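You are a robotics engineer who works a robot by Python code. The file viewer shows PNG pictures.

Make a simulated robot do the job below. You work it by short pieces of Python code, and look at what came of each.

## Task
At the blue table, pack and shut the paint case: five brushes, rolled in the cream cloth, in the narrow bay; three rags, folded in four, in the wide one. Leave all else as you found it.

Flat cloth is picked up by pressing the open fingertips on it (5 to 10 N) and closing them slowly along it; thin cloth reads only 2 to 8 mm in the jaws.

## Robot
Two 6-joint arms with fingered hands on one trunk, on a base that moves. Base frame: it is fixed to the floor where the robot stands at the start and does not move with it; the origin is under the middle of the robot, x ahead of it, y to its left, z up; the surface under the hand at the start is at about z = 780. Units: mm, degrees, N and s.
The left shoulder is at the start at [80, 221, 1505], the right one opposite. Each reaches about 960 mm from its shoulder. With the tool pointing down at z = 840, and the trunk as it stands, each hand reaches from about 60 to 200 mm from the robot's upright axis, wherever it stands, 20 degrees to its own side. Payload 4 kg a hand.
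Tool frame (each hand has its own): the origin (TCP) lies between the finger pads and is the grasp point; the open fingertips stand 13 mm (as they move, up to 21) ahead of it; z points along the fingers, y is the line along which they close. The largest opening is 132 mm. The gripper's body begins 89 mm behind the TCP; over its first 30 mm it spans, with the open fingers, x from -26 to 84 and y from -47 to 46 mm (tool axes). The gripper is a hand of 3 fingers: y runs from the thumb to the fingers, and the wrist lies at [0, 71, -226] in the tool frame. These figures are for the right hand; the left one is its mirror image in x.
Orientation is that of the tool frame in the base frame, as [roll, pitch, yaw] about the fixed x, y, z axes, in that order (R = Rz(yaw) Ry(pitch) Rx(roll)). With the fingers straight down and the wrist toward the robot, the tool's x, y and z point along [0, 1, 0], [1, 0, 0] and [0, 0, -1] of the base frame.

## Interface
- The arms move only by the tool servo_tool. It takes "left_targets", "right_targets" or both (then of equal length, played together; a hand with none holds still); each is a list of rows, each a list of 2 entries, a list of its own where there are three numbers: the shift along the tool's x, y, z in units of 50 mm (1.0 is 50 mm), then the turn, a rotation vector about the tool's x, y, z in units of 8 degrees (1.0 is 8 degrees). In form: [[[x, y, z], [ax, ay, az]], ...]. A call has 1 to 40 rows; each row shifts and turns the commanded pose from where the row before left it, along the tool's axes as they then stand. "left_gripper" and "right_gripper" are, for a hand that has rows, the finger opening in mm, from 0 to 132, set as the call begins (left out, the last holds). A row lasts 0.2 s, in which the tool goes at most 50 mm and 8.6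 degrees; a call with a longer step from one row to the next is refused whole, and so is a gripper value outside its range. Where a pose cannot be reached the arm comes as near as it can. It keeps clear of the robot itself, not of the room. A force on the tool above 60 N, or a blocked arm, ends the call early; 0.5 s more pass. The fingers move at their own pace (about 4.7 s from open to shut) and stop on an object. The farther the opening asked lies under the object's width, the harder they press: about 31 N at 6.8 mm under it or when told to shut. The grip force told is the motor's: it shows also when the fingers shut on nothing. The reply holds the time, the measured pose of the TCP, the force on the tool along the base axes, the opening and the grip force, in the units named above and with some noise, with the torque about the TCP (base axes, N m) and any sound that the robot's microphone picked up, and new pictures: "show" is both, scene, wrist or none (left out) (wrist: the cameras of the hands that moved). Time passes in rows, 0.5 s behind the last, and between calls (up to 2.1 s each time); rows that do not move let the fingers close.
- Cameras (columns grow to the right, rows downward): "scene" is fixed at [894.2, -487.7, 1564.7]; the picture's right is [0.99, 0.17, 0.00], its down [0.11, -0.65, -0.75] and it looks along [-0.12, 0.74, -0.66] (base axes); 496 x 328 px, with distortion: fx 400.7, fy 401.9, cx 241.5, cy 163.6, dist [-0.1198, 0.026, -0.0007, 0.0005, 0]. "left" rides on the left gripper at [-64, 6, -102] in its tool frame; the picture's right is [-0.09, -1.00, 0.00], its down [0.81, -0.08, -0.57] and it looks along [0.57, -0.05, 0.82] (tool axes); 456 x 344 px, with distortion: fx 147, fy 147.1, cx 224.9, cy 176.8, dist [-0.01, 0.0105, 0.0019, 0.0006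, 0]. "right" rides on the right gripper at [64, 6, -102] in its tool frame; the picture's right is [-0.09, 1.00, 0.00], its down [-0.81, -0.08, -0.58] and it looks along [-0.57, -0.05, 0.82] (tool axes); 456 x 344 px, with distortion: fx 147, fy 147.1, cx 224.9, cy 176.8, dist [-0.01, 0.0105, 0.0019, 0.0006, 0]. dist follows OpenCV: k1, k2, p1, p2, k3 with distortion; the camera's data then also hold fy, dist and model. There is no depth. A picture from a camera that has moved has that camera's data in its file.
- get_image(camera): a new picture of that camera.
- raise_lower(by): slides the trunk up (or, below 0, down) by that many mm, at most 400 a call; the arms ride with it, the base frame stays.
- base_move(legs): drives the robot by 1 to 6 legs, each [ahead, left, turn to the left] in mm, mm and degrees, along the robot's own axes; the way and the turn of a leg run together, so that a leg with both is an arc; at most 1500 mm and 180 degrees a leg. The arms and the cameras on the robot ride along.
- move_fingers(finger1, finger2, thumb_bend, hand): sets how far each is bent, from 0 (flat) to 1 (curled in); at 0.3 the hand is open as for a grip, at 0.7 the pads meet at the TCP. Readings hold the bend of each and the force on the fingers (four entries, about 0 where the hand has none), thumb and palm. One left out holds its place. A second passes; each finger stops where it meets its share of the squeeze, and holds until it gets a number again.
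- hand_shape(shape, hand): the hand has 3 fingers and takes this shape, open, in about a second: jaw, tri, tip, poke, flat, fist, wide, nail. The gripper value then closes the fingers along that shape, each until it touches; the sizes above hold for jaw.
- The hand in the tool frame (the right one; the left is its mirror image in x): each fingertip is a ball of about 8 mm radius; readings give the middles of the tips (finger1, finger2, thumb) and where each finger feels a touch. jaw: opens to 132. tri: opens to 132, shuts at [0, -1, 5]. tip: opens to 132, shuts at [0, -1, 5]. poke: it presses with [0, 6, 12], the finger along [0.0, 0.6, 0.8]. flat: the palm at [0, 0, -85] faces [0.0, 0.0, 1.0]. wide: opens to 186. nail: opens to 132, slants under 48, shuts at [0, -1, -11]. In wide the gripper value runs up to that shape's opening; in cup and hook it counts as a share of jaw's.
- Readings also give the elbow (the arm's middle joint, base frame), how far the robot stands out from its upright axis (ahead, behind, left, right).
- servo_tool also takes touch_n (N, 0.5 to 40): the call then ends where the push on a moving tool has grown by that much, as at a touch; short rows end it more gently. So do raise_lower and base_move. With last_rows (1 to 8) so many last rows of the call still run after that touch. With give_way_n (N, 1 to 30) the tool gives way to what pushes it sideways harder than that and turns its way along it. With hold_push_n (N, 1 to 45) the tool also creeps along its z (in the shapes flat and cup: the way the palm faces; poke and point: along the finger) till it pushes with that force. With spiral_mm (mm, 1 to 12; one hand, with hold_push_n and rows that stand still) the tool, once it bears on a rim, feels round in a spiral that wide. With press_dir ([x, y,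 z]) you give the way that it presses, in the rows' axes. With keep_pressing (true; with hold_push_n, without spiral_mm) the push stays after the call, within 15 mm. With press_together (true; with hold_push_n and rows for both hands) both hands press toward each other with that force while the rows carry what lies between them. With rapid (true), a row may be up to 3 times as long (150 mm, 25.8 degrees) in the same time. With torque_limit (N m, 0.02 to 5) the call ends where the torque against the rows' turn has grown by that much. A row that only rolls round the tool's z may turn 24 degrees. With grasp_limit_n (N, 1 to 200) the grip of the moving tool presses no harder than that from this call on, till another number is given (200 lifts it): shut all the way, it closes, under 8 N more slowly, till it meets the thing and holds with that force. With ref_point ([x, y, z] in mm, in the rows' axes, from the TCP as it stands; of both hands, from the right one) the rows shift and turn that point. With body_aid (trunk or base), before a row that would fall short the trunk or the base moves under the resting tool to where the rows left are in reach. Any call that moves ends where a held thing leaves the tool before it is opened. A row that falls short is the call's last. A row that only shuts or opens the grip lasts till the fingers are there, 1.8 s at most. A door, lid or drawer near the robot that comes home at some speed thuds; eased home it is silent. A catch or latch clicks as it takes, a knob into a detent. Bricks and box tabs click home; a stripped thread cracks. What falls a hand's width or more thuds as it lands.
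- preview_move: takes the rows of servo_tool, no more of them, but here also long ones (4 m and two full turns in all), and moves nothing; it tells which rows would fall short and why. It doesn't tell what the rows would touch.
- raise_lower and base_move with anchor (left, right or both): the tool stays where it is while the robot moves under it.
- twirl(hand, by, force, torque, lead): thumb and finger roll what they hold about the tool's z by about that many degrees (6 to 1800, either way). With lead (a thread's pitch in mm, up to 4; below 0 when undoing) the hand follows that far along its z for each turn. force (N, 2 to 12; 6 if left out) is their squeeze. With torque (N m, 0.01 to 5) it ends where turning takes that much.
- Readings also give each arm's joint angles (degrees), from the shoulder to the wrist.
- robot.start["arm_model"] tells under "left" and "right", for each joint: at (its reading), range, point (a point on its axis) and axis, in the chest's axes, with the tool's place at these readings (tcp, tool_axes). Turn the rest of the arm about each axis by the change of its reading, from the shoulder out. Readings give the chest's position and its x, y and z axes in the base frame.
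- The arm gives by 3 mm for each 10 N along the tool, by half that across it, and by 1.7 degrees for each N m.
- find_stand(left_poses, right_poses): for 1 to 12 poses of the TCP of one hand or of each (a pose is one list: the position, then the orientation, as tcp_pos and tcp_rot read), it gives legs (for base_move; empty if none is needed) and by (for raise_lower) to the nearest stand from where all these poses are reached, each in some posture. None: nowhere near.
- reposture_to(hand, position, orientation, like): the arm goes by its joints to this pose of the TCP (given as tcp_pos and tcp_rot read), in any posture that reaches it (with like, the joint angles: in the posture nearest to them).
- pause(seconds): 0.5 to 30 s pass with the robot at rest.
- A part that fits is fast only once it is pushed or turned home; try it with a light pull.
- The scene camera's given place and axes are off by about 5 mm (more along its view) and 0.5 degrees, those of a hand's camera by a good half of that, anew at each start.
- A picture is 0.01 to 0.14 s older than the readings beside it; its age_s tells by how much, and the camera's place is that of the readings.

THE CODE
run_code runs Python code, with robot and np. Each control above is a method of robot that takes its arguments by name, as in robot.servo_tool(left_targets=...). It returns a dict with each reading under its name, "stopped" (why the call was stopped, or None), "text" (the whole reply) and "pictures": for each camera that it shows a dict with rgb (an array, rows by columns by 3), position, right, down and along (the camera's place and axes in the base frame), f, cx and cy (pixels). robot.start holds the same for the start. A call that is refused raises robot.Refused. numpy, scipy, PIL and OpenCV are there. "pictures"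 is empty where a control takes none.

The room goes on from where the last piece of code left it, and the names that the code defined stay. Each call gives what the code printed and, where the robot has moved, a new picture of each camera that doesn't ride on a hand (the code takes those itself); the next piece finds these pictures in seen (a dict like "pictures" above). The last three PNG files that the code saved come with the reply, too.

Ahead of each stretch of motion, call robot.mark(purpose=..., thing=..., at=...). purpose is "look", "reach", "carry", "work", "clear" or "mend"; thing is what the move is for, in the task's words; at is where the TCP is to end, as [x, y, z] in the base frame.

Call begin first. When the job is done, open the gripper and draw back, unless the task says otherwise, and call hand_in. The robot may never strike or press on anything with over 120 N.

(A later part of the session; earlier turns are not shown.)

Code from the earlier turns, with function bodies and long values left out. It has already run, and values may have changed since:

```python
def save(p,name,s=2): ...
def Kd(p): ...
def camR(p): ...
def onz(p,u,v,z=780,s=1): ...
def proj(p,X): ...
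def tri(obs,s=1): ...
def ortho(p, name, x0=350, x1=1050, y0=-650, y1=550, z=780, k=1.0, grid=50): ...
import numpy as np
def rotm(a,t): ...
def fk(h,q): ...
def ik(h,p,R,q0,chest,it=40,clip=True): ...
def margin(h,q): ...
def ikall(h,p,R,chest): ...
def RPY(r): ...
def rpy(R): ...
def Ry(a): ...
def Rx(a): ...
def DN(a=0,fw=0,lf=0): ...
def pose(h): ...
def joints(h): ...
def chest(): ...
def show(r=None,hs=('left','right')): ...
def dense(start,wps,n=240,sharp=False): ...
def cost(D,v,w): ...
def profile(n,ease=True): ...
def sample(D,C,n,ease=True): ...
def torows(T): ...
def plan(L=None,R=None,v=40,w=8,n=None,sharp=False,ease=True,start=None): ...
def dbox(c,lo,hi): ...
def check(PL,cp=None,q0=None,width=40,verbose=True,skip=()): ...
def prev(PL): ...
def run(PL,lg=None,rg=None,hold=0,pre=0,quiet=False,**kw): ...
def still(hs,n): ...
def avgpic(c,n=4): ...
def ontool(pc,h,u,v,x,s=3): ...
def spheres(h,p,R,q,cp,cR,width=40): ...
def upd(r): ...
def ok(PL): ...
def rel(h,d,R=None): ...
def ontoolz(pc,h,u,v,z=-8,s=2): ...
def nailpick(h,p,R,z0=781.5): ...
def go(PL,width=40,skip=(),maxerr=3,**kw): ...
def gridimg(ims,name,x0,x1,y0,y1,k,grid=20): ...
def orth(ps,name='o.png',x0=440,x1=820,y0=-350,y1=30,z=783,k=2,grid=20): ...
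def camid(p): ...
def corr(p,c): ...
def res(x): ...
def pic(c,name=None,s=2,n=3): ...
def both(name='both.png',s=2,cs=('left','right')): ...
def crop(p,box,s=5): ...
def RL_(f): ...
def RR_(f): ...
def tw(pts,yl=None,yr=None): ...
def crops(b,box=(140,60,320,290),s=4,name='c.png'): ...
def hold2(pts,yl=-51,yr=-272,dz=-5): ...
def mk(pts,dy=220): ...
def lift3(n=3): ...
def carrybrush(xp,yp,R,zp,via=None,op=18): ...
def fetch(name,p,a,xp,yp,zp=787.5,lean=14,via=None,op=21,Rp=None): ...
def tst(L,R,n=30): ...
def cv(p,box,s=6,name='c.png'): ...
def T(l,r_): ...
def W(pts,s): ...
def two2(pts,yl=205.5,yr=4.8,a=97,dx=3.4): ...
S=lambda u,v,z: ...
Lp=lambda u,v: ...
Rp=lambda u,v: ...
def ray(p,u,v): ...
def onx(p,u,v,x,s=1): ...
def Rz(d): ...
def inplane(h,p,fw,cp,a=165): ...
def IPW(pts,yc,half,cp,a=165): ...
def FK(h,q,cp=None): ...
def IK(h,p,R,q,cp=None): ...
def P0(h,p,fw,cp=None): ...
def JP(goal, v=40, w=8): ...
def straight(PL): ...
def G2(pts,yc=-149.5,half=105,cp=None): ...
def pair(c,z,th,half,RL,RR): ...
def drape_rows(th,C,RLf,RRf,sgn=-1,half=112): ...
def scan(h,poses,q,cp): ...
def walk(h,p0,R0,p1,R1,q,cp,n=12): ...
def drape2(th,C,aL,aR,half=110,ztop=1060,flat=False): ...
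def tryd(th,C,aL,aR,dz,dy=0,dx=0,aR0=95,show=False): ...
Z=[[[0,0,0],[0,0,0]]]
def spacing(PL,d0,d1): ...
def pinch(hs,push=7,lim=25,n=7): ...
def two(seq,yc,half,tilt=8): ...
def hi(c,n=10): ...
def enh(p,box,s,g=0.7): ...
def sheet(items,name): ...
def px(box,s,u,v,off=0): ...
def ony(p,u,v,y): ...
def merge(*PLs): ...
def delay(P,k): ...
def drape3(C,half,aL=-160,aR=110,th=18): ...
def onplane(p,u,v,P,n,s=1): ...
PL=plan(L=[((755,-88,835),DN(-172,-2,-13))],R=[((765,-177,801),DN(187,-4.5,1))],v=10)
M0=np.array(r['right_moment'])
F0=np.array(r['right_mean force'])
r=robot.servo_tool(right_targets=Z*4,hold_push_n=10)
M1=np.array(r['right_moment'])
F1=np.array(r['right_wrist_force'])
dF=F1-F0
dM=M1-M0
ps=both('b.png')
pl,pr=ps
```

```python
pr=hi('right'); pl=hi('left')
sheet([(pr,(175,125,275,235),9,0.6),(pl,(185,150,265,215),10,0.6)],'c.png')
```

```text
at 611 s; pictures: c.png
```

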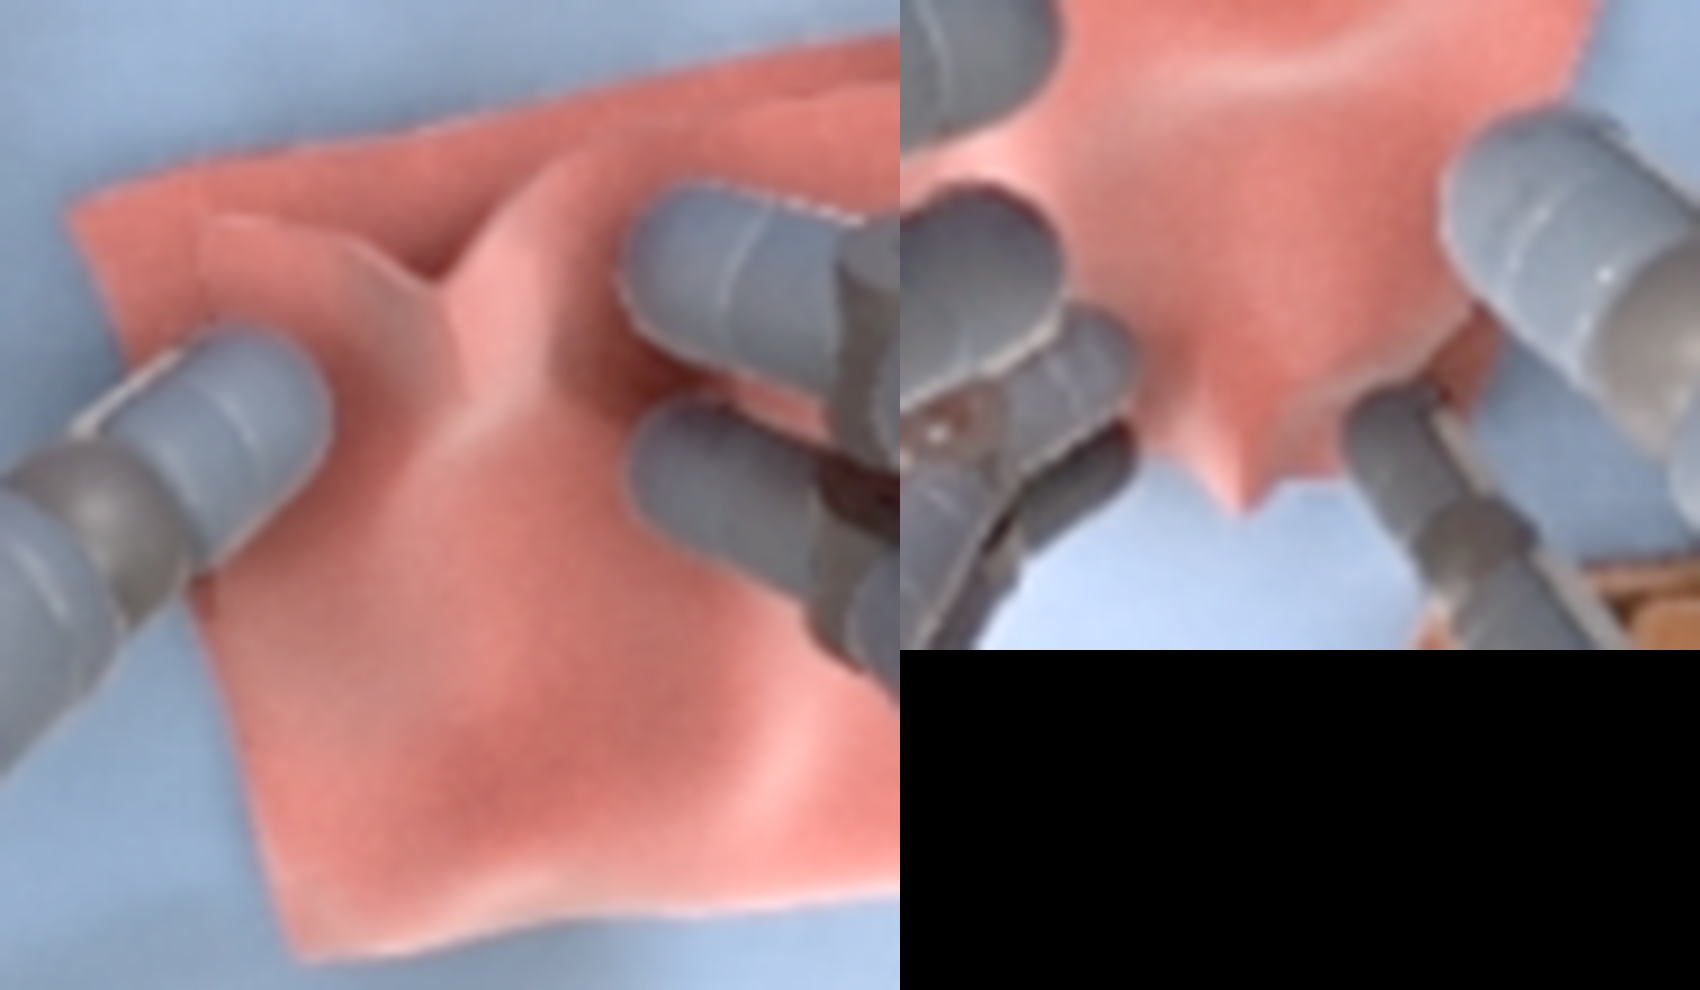

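```python
PL=plan(R=[((770,-176,804),DN(187,-4,1)),((775.5,-175.5,802),DN(187,-3.3,1))],v=8,ease=False)
r=go(PL,width=30,quiet=True,hold=2); M0=np.array(r['right_moment']); F0=np.array(r['right_wrist_force']); print(M0.tolist(),F0,r['right_tcp_pos'])
r=robot.servo_tool(right_targets=Z*5,hold_push_n=10); upd(r); M1=np.array(r['right_moment']); F1=np.array(r['right_wrist_force']); print(M1.tolist(),F1,r['right_tcp_pos'],r['right_fingertips'],r['right_finger forces'])
dF=F1-F0; dM=M1-M0; print('centre of pressure x,y',-dM[1]/dF[2]*1000,dM[0]/dF[2]*1000,dF)
pr=hi('right'); pl=hi('left')
sheet([(pr,(175,125,275,235),9,0.6),(pl,(185,150,265,215),10,0.6)],'c.png')
```

```text
right rows 2 ikerr 0.2 margin 10 maxstep 2 qend [ -19.   28.   45.  -10.  -37. -161.] {}
  arms gap (-13, 1, 'wrist', 'wrist')
[-0.01, -0.1, 0.02] [-0.9  0.4  1.9] [773.3, -175.5, 798.3]
[-0.06, -0.32, -0.01] [ 1.4 -0.4 10.7] [775.6, -175.0, 796.5] [[11.6, 23.1, 6.0], [-11.7, 22.5, 4.8], [0.8, -23.5, 4.0]] [0.1, 0.1, 0.0, 0.0, 0.0, 0.0]
centre of pressure x,y 25.000000000000004 -5.681818181818182 [ 2.3 -0.8  8.8]
at 613 s; pictures: scene, c.png
```

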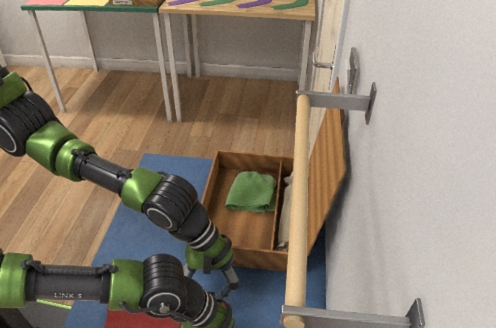

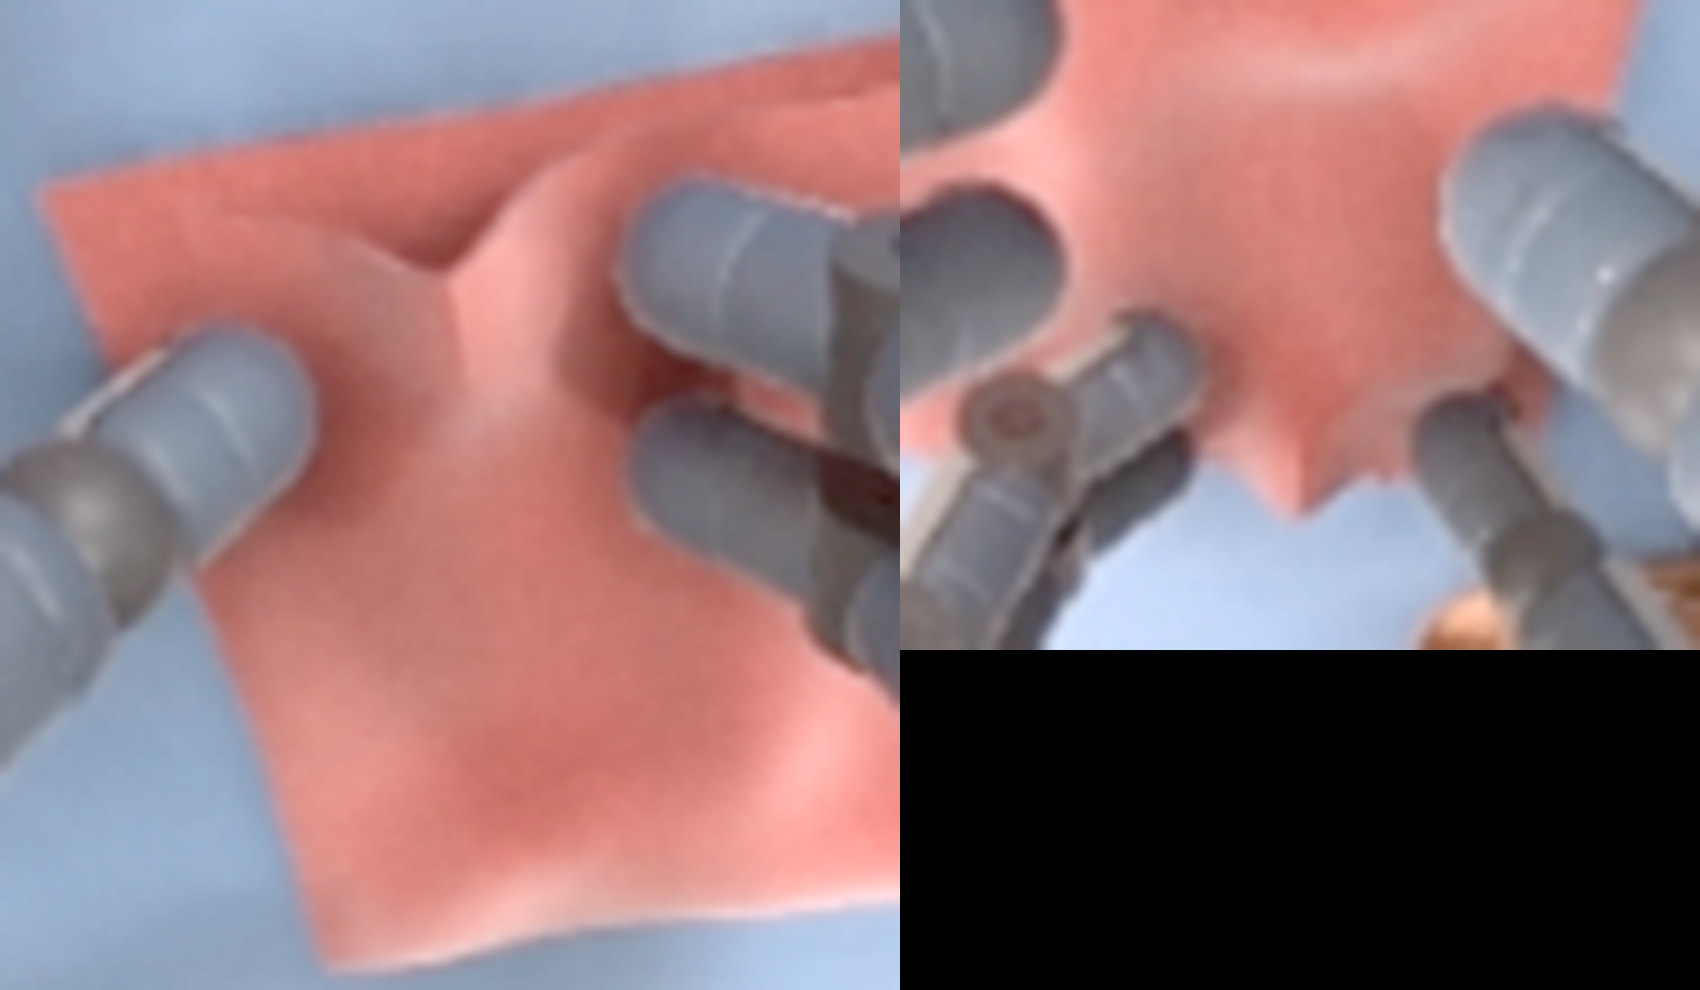

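```python
def tipfw(h,deg,push=10,n=4):
    p,R=pose(h); w=R.T@np.array([0,-deg,0.])/8
    r=robot.servo_tool(**{h+'_targets':[[[0,0,0],w.tolist()]]+Z*n},hold_push_n=push); upd(r)
    print(r[h+'_tcp_pos'],np.degrees(np.arcsin(pose(h)[1][0,2])).round(1),'M',r[h+'_moment'],'F',r[h+'_wrist_force'],r[h+'_fingertips'])
    return r
r=tipfw('right',2.3)
```

```text
[774.7, -174.9, 795.9] -1.3 M [-0.04, -0.27, -0.01] F [-0.2, -1.3, 10.5] [[11.9, 22.6, 4.4], [-11.7, 22.5, 4.8], [0.8, -23.5, 4.0]]
at 614 s; pictures: scene
```

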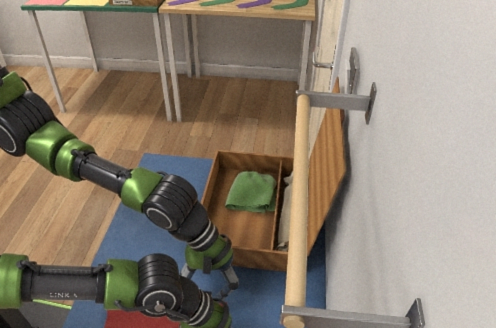

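```python
r=tipfw('right',1.5)
```

```text
[774.1, -174.9, 795.9] -0.2 M [-0.22, -0.02, 0.0] F [-0.2, -0.7, 8.8] [[11.9, 22.6, 4.4], [-11.7, 22.5, 4.8], [0.8, -23.5, 4.0]]
at 616 s; pictures: scene
```

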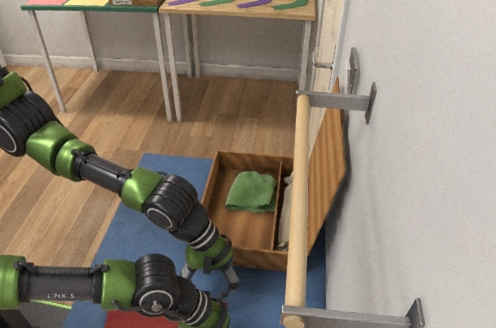

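```python
robot.mark(purpose='work',thing='red rag',at=[774,-175,795])
r=robot.servo_tool(right_targets=Z*7,right_gripper=0,hold_push_n=10,grasp_limit_n=28); upd(r)
print(r['right_tcp_pos'],r['right_width'],r['right_moment'],r['right_wrist_force'],r['right_fingertips'])
pr=hi('right'); pl=hi('left')
sheet([(pr,(175,125,275,235),9,0.6),(pl,(185,150,265,215),10,0.6)],'c.png')
```

```text
[773.7, -174.4, 794.1] 2.6 [0.05, -0.08, 0.01] [-2.6, -0.1, 9.7] [[12.2, 5.9, 3.5], [-12.3, 3.6, 4.7], [0.1, -7.2, 1.4]]
at 619 s; pictures: scene, c.png
```

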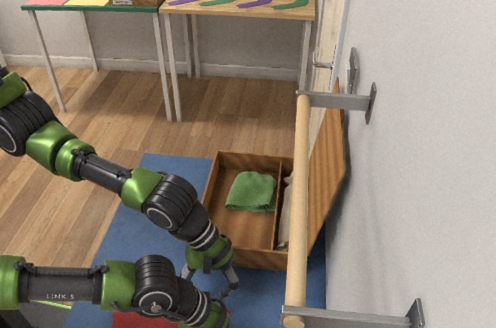

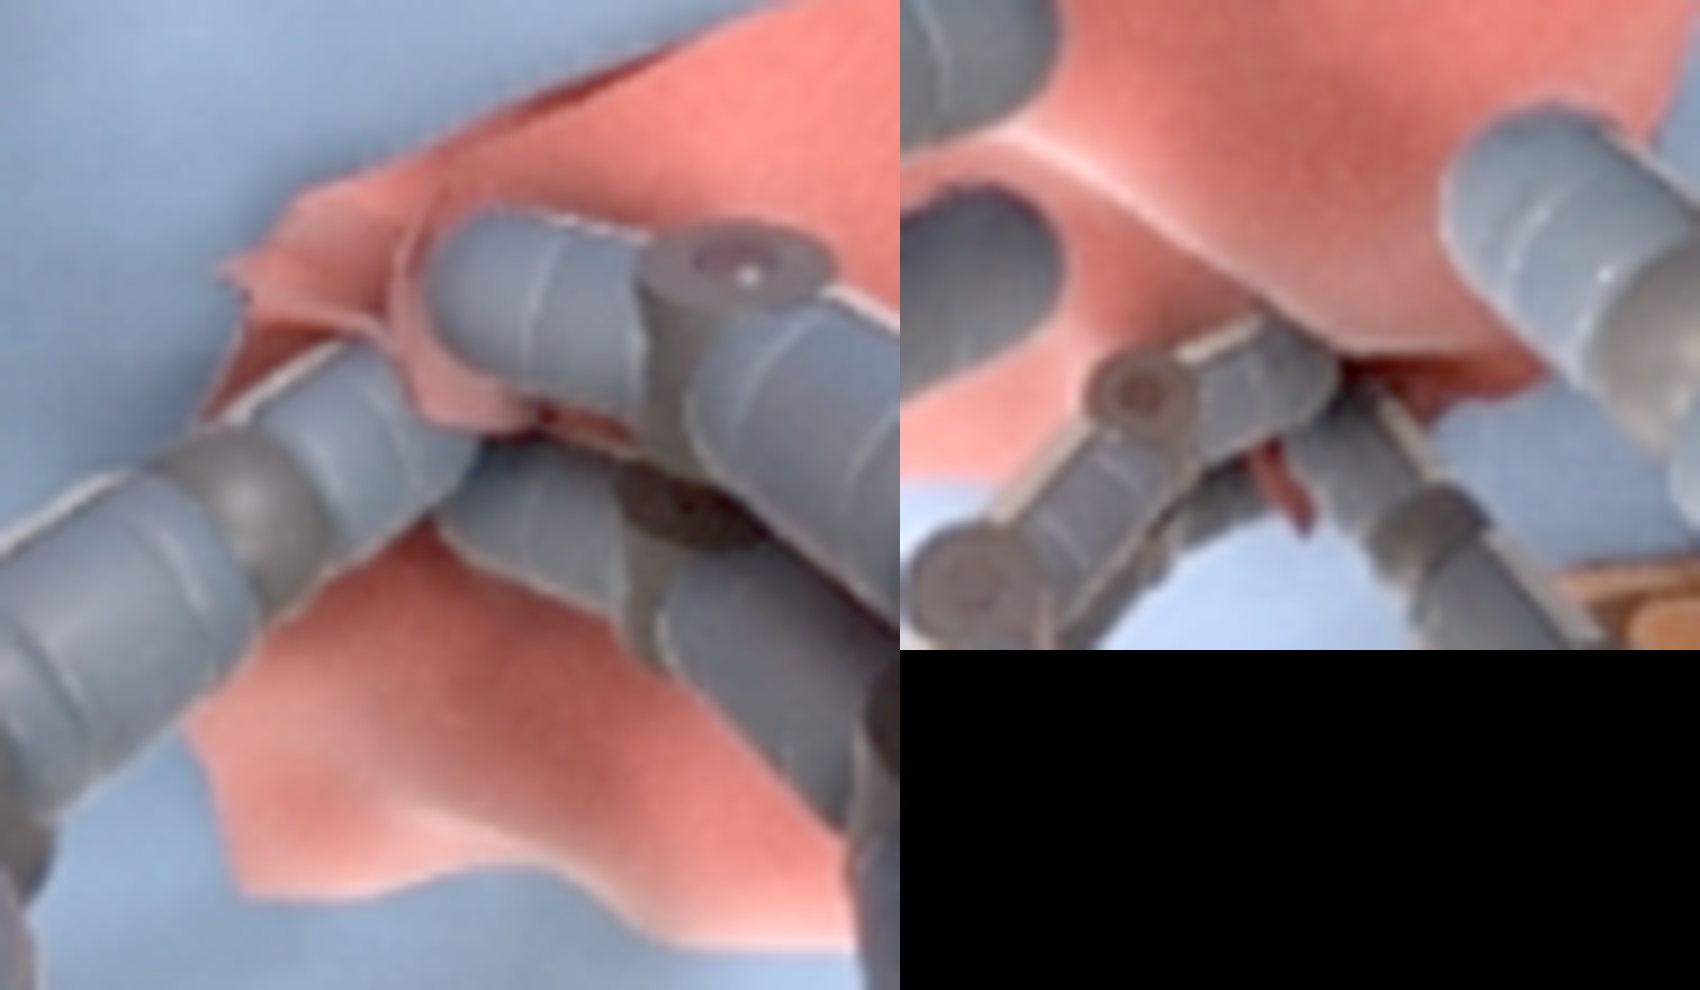

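```python
robot.mark(purpose='carry',thing='red rag',at=[774,-177,820])
PL=plan(R=[((774,-177,823),DN(185,0,10))],v=12)
r=go(PL,width=0)
pr=hi('right'); pl=hi('left')
sheet([(pr,(155,105,285,235),7,0.6),(pl,(175,110,295,230),7,0.6)],'c.png')
```

```text
right rows 3 ikerr 0.2 margin 7 maxstep 5 qend [ -16.   22.   57.    0.  -38. -165.] {}
  arms gap (-11, 0, 'wrist', 'wrist')
t 620.4 stopped None base [143.0, -142.6, -0.4] chest [147.6, -140.4, 1477.1] 
  right [773.2, -178.0, 817.4] [-179.6, 9.7, -85.0] F [-0.5, 0.0, -0.8] w 2.6 g 28.0 q [ -16.5   21.    58.5   -0.2  -38.  -165.1] ff [0.1, 0.0, 0.0, 0.1, 0.0, 0.1]
at 620 s; pictures: scene, c.png
```

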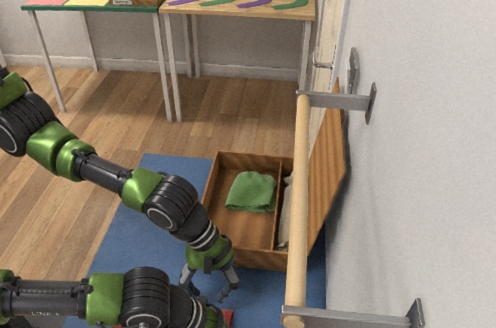

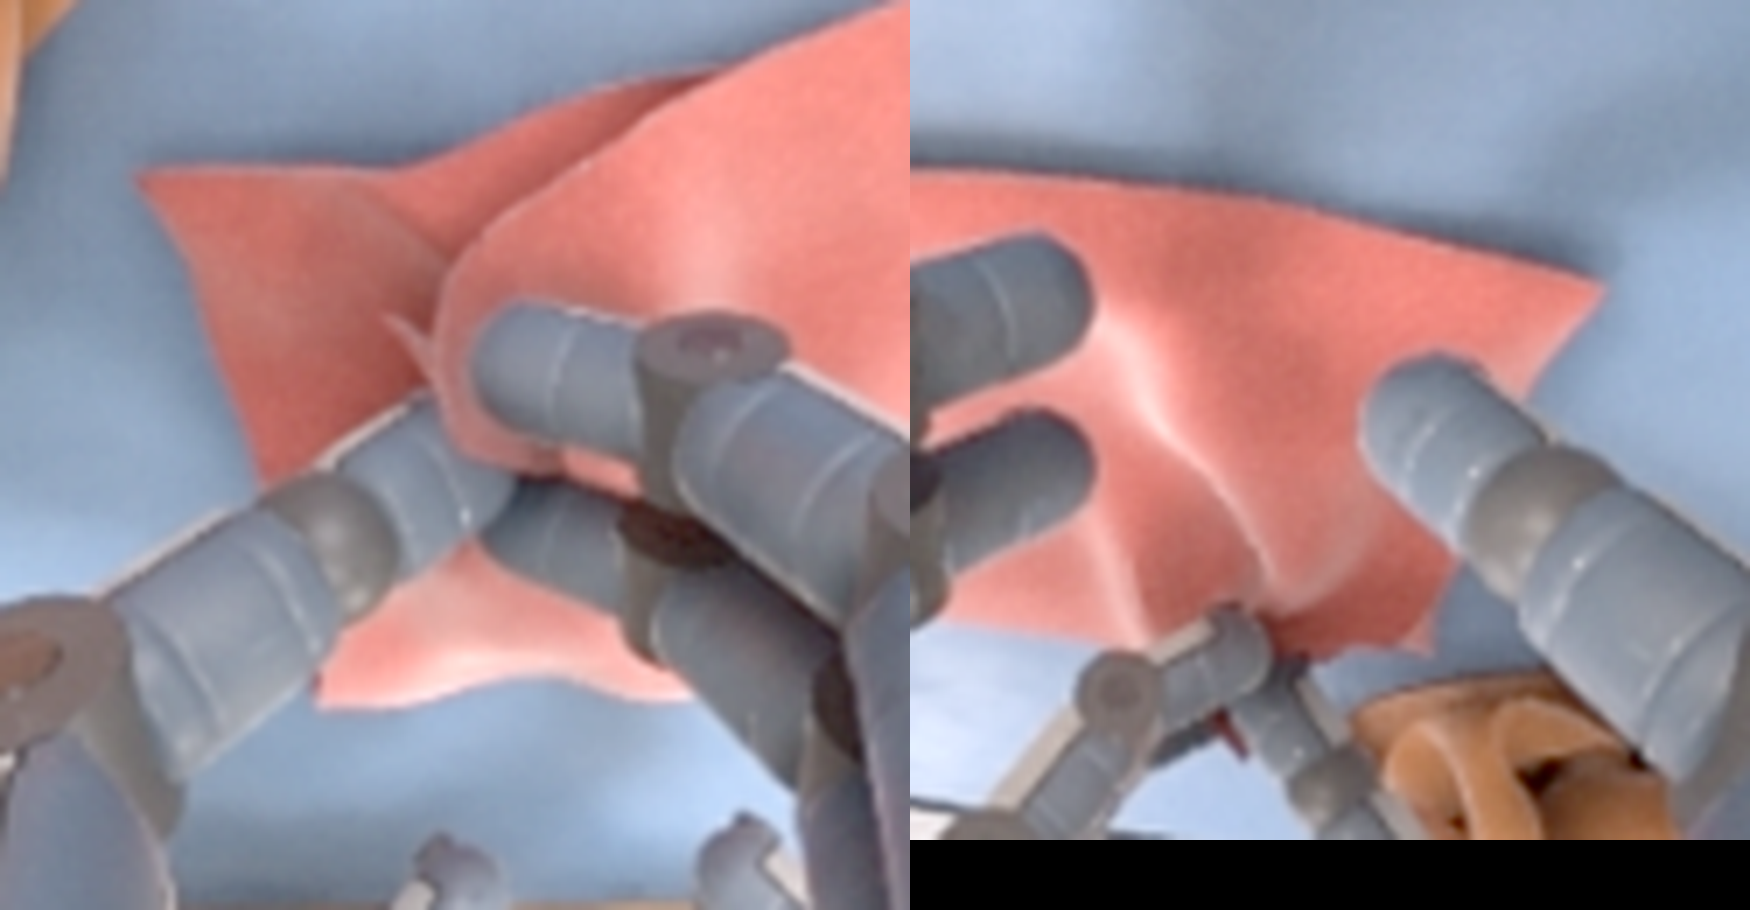

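```python
bR=(155,105); bL=(175,110)
print('fold corner',tri([(pl,*px(bL,7,1603,288,910)),(pr,*px(bR,7,318,705))]))
print('lower corner',tri([(pl,*px(bL,7,1430,652,910)),(pr,*px(bR,7,135,177))]))
orth([pl,pr],'o.png',x0=660,x1=840,y0=-230,y1=-40,z=786,k=4)
s=hi('scene'); sheet([(s,(170,280,260,328),10,0.6)],'s.png')
```

```text
fold corner (array([808.7, -86.4, 790.6]), [0.3, 0.3])
lower corner (array([ 820.1, -196.2,  784.2]), [0.5, 0.5])
at 620 s; pictures: o.png, s.png
```

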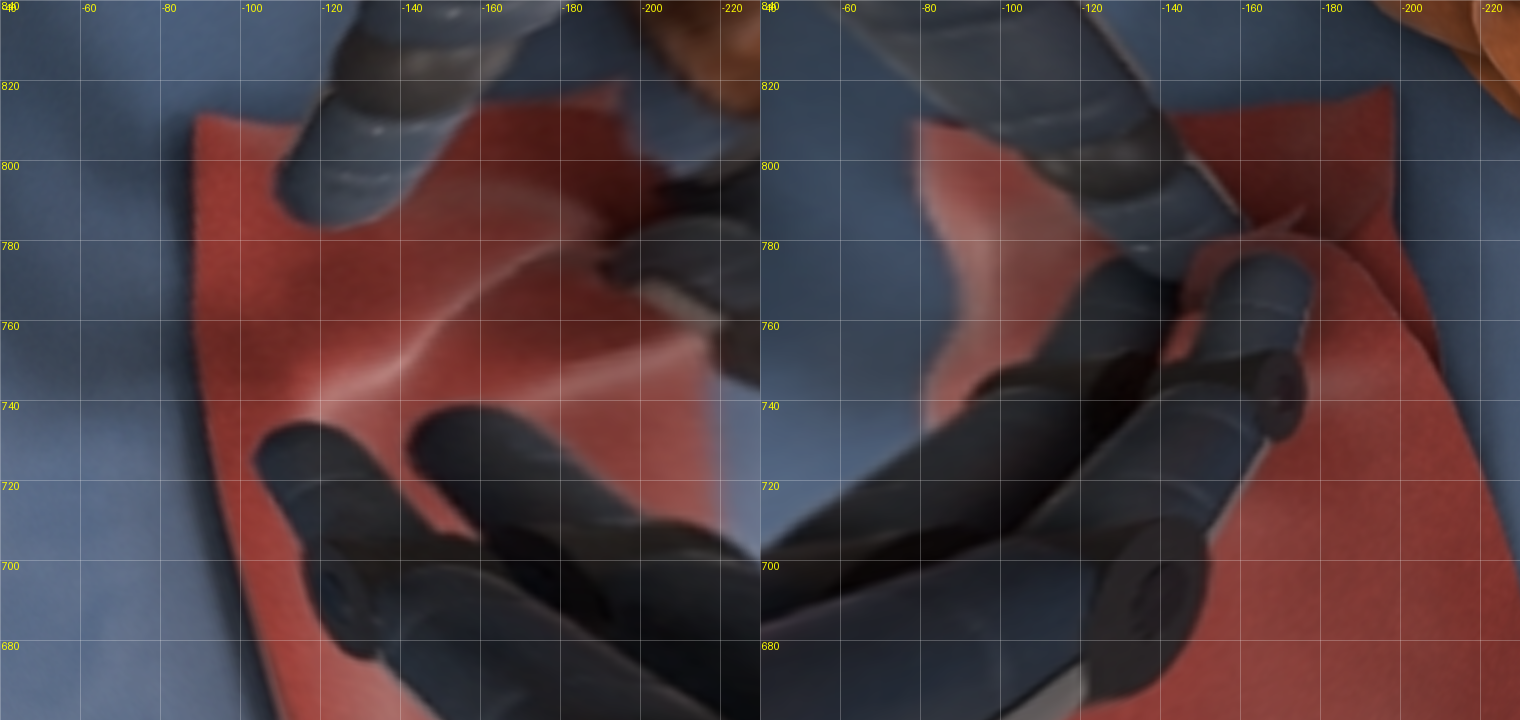

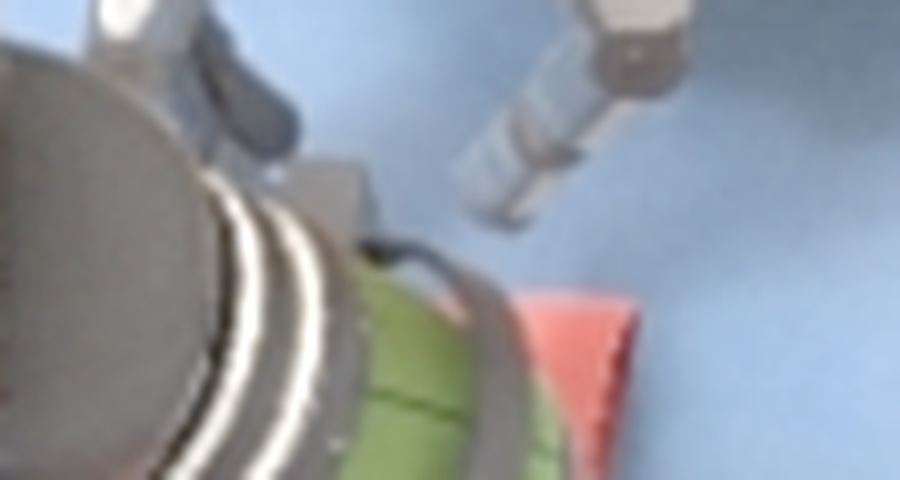

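```python
robot.mark(purpose='mend',thing='red rag (fold corner)',at=[797,-103,796])
PL=plan(L=[((792,-99,828),DN(-177,-4,-5)),((797,-103,808),DN(-178,-4,-2))],R=[((773,-177,816),DN(184,0,15))],v=16)
r=go(PL,width=40,lg=40,quiet=True,hold=1); M0=np.array(r['left_moment']); F0=np.array(r['left_wrist_force']); print(M0.tolist(),F0)
PL=plan(L=[((797,-103,792),DN(-178,-4,-2))],v=8)
r=go(PL,width=40,touch_n=3,quiet=True)
r=robot.servo_tool(left_targets=Z*4,hold_push_n=10); upd(r); print(r['left_tcp_pos'],r['left_moment'],r['left_wrist_force'],r['left_finger forces'])
pr=hi('right'); pl=hi('left')
sheet([(pr,(155,145,285,265),7,0.6),(pl,(175,110,295,230),7,0.6)],'c.png')
```

```text
left rows 5 ikerr 0.2 margin 20 maxstep 8 qend [ -19.   33.   38.  -17.  -38. -148.] {}
right rows 5 ikerr 0.1 margin 3 maxstep 2 qend [ -14.   21.   57.    8.  -35. -169.] {}
  arms gap (-13, 5, 'wrist', 'wrist')
[0.01, 0.08, 0.03] [ 0.4 -0.1  0.4]
left rows 3 ikerr 0.3 margin 25 maxstep 4 qend [ -19.   36.   29.  -20.  -32. -145.] {}
  arms gap (-11, 0, 'wrist', 'wrist')
[799.4, -103.1, 795.9] [0.03, -0.24, 0.07] [-1.7, 1.3, 10.4] [0.0, 0.0, 0.0, 0.1, 9.4, 0.0]
at 625 s; pictures: scene, c.png
```

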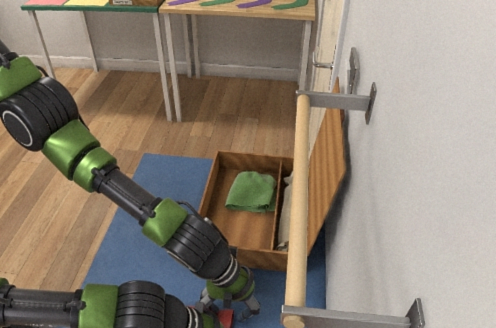

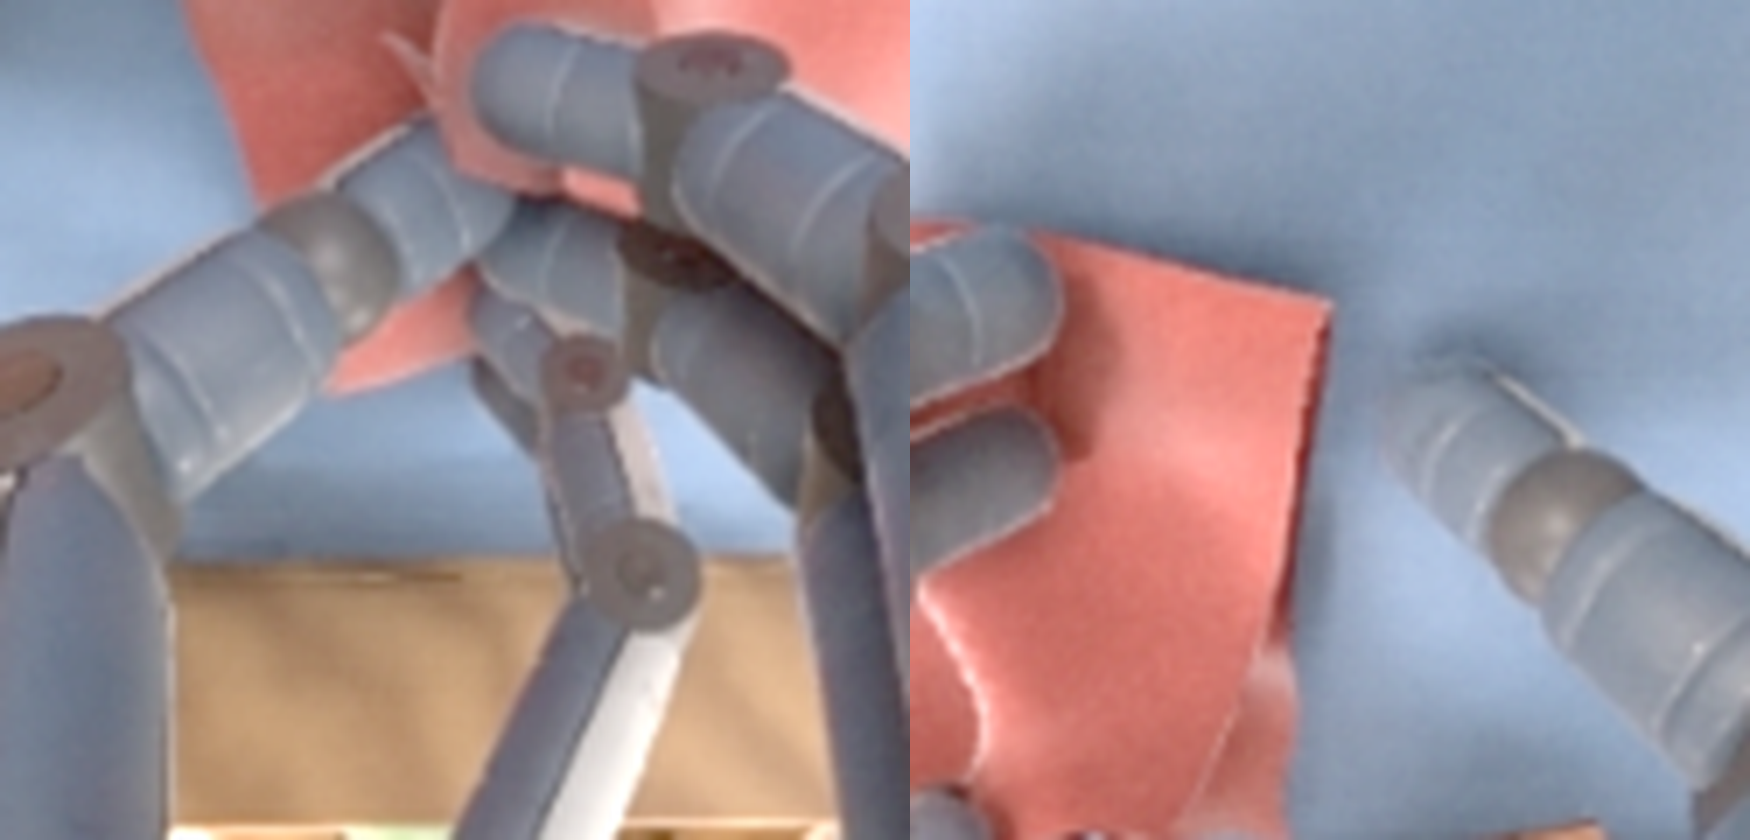

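```python
r=tipfw('left',1.6,n=3); print(r['left_finger forces'])
if r['left_finger forces'][4]>7:
    r=tipfw('left',1.2,n=3); print(r['left_finger forces'])
if 1<r['left_finger forces'][4]<=7:
    robot.mark(purpose='work',thing='red rag (fold corner)',at=[798,-103,795])
    r=robot.servo_tool(left_targets=Z*8,left_gripper=0,hold_push_n=10,grasp_limit_n=28); upd(r)
    print(r['left_tcp_pos'],r['left_width'],r['left_moment'],r['left_wrist_force'],r['left_fingertips'])
pr=hi('right'); pl=hi('left')
sheet([(pr,(155,105,285,225),7,0.6),(pl,(165,110,285,230),7,0.6)],'c.png')
```

```text
[798.0, -103.2, 795.4] -1.9 M [0.09, -0.16, 0.07] F [-3.1, 0.1, 10.0] [[-11.8, 27.6, 4.7], [12.5, 29.1, 5.8], [-0.4, -28.9, 4.1]]
[0.0, 0.1, 0.0, 0.0, 9.2, 0.1]
[798.1, -103.2, 795.4] -0.7 M [-0.03, -0.13, 0.05] F [-2.1, 0.9, 10.8] [[-11.8, 27.6, 4.7], [11.9, 28.8, 5.2], [-0.3, -29.6, 4.7]]
[0.1, 0.0, 0.0, 0.0, 8.8, 0.0]
at 627 s; pictures: scene, c.png
```

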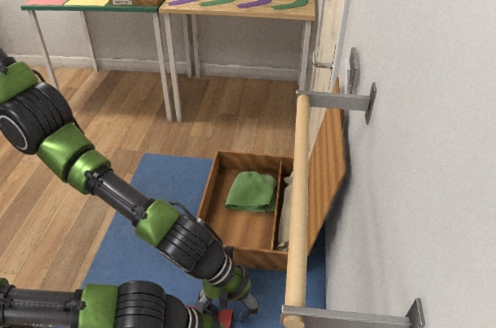

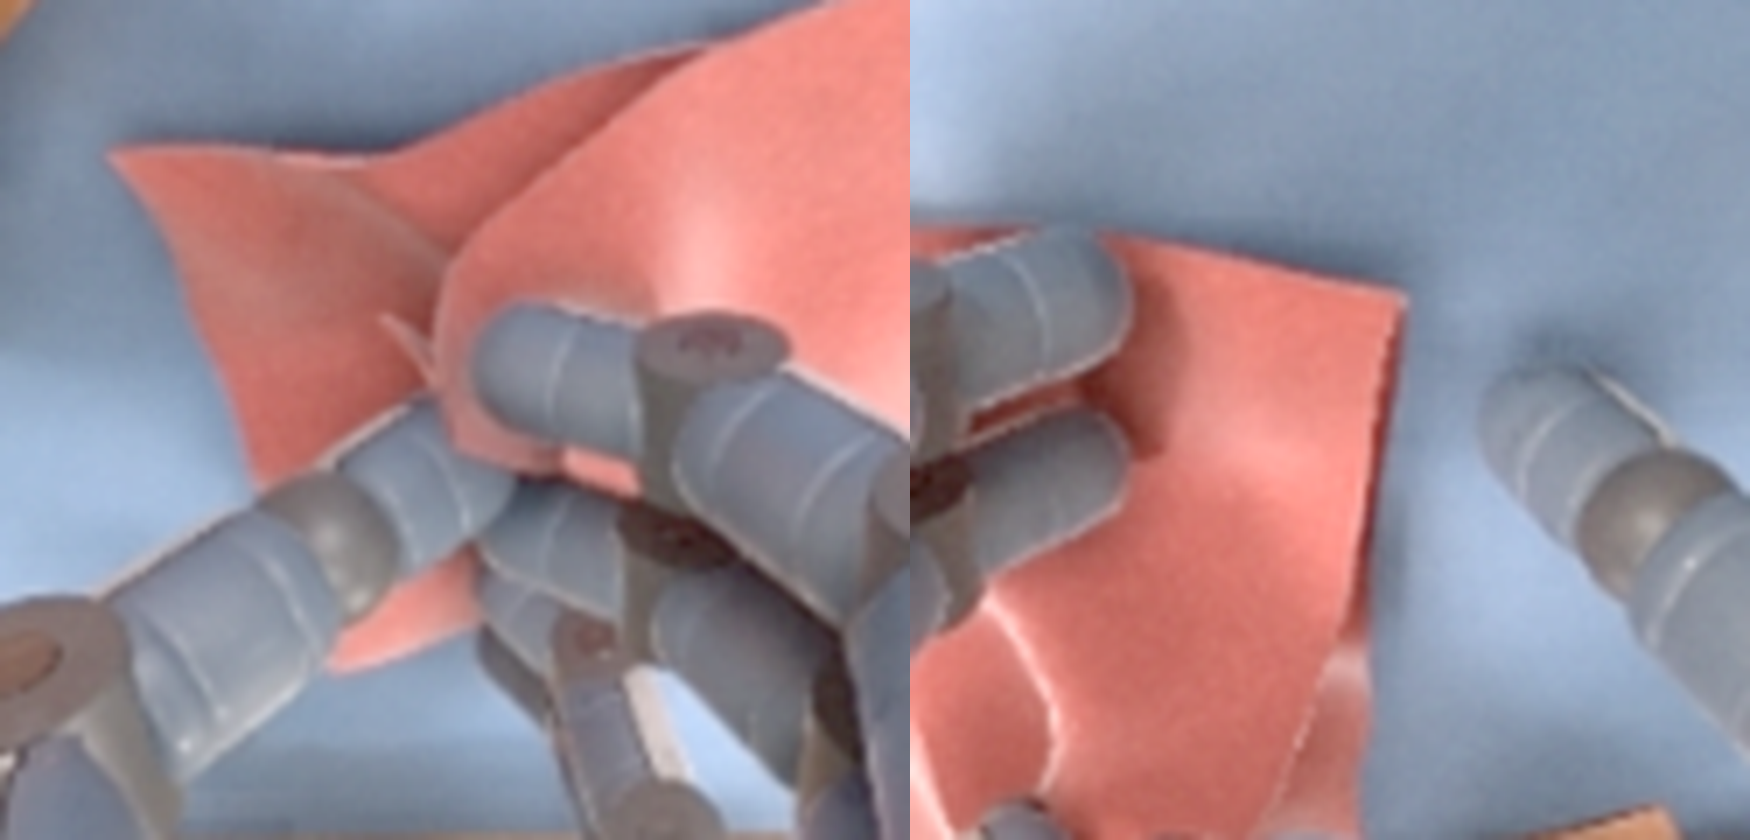

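```python
r=tipfw('left',0.7,n=2); print(r['left_finger forces'])
robot.mark(purpose='work',thing='red rag (fold corner)',at=[798,-103,795])
r=robot.servo_tool(left_targets=Z*8,left_gripper=0,hold_push_n=10,grasp_limit_n=28); upd(r)
print(r['left_tcp_pos'],r['left_width'],r['left_moment'],r['left_wrist_force'],r['left_fingertips'],r['left_finger forces'])
pr=hi('right'); pl=hi('left')
sheet([(pr,(155,105,285,225),7,0.6),(pl,(165,110,285,230),7,0.6)],'c.png')
```

```text
[798.7, -103.2, 795.1] -0.5 M [-0.04, -0.01, 0.03] F [-0.2, 1.3, 9.6] [[-11.8, 27.6, 4.7], [11.9, 28.8, 5.2], [-0.3, -29.8, 4.1]]
[0.0, 0.1, 0.0, 0.0, 5.0, 0.0]
[798.4, -104.0, 794.0] 3.8 [0.01, 0.21, 0.04] [-1.8, 0.4, 10.5] [[-12.0, 8.9, 4.0], [12.3, 8.7, 4.2], [0.8, -5.7, 2.8]] [0.1, 0.0, 0.0, 0.1, 0.0, 0.1]
at 632 s; pictures: scene, c.png
```

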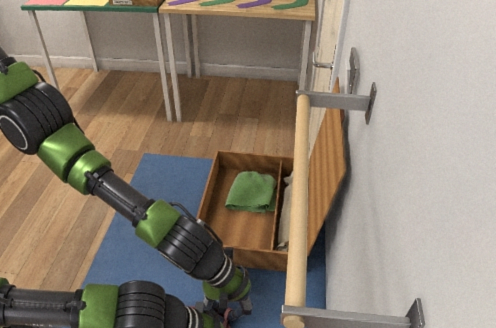

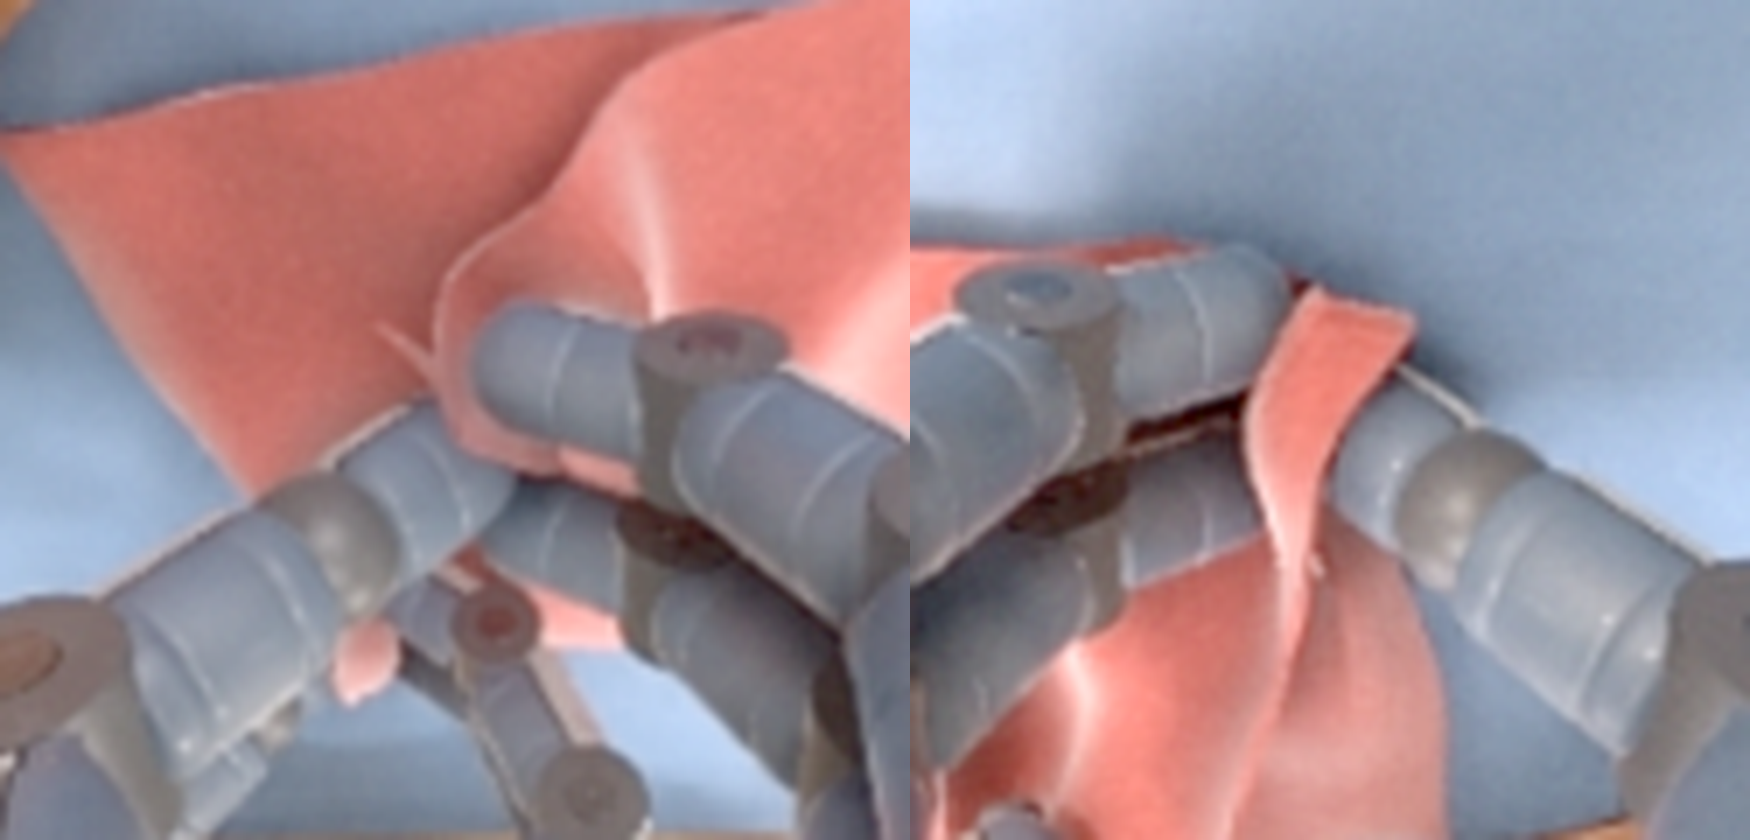

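```python
robot.mark(purpose='mend',thing='red rag (free corners)',at=[790,-183,815])
PL=plan(R=[((792,-182,817),DN(184,0,14))],v=12)
r=go(PL,width=0,quiet=True)
PR=delay(plan(R=[((790,-190,850),DN(182,0,14)),((772,-205,875),DN(180,0,14))],v=18),5)
PLl=delay(plan(L=[((785,-104,830),DN(-178,0,-8)),((765,-108,862),DN(-176,0,-18))],v=18),7)
r=go(merge(PLl,PR),width=44,rg=44)
pr=hi('right'); pl=hi('left')
sheet([(pr,(130,70,310,260),5,0.6),(pl,(140,110,320,300),5,0.6)],'c.png')
orth([pl,pr],'o.png',x0=640,x1=860,y0=-260,y1=-40,z=783,k=3)
```

```text
right rows 2 ikerr 0.3 margin 2 maxstep 3 qend [ -14.   25.   51.    8.  -33. -170.] {}
  arms gap (-16, 2, 'wrist', 'wrist')
left rows 13 ikerr 0.1 margin 16 maxstep 9 qend [ -14.   17.   70.    2.  -45. -156.] {}
right rows 13 ikerr 0.2 margin 2 maxstep 6 qend [ -12.   18.   72.    4.  -48. -164.] {}
  arms gap (-15, 0, 'wrist', 'wrist')
t 638.7 stopped None base [143.0, -142.6, -0.4] chest [147.2, -140.7, 1477.1] 
  left [763.2, -107.1, 859.1] [178.7, -18.1, -85.9] F [0.5, 0.3, -0.1] w 2.9 g 28.1 q [ -14.3   16.2   71.6    2.3  -45.6 -155.9] ff [0.1, 0.0, 0.1, 0.1, 0.0, 0.0]
  right [771.1, -204.8, 875.6] [-179.8, 14.0, -90.1] F [-0.4, 1.3, -0.6] w 44.7 g 0.0 q [ -12.5   16.5   74.5    3.3  -48.7 -163.8] ff [0.0, 0.0, 0.0, 0.1, 0.0, 0.0]
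at 639 s; pictures: scene, c.png, o.png
```

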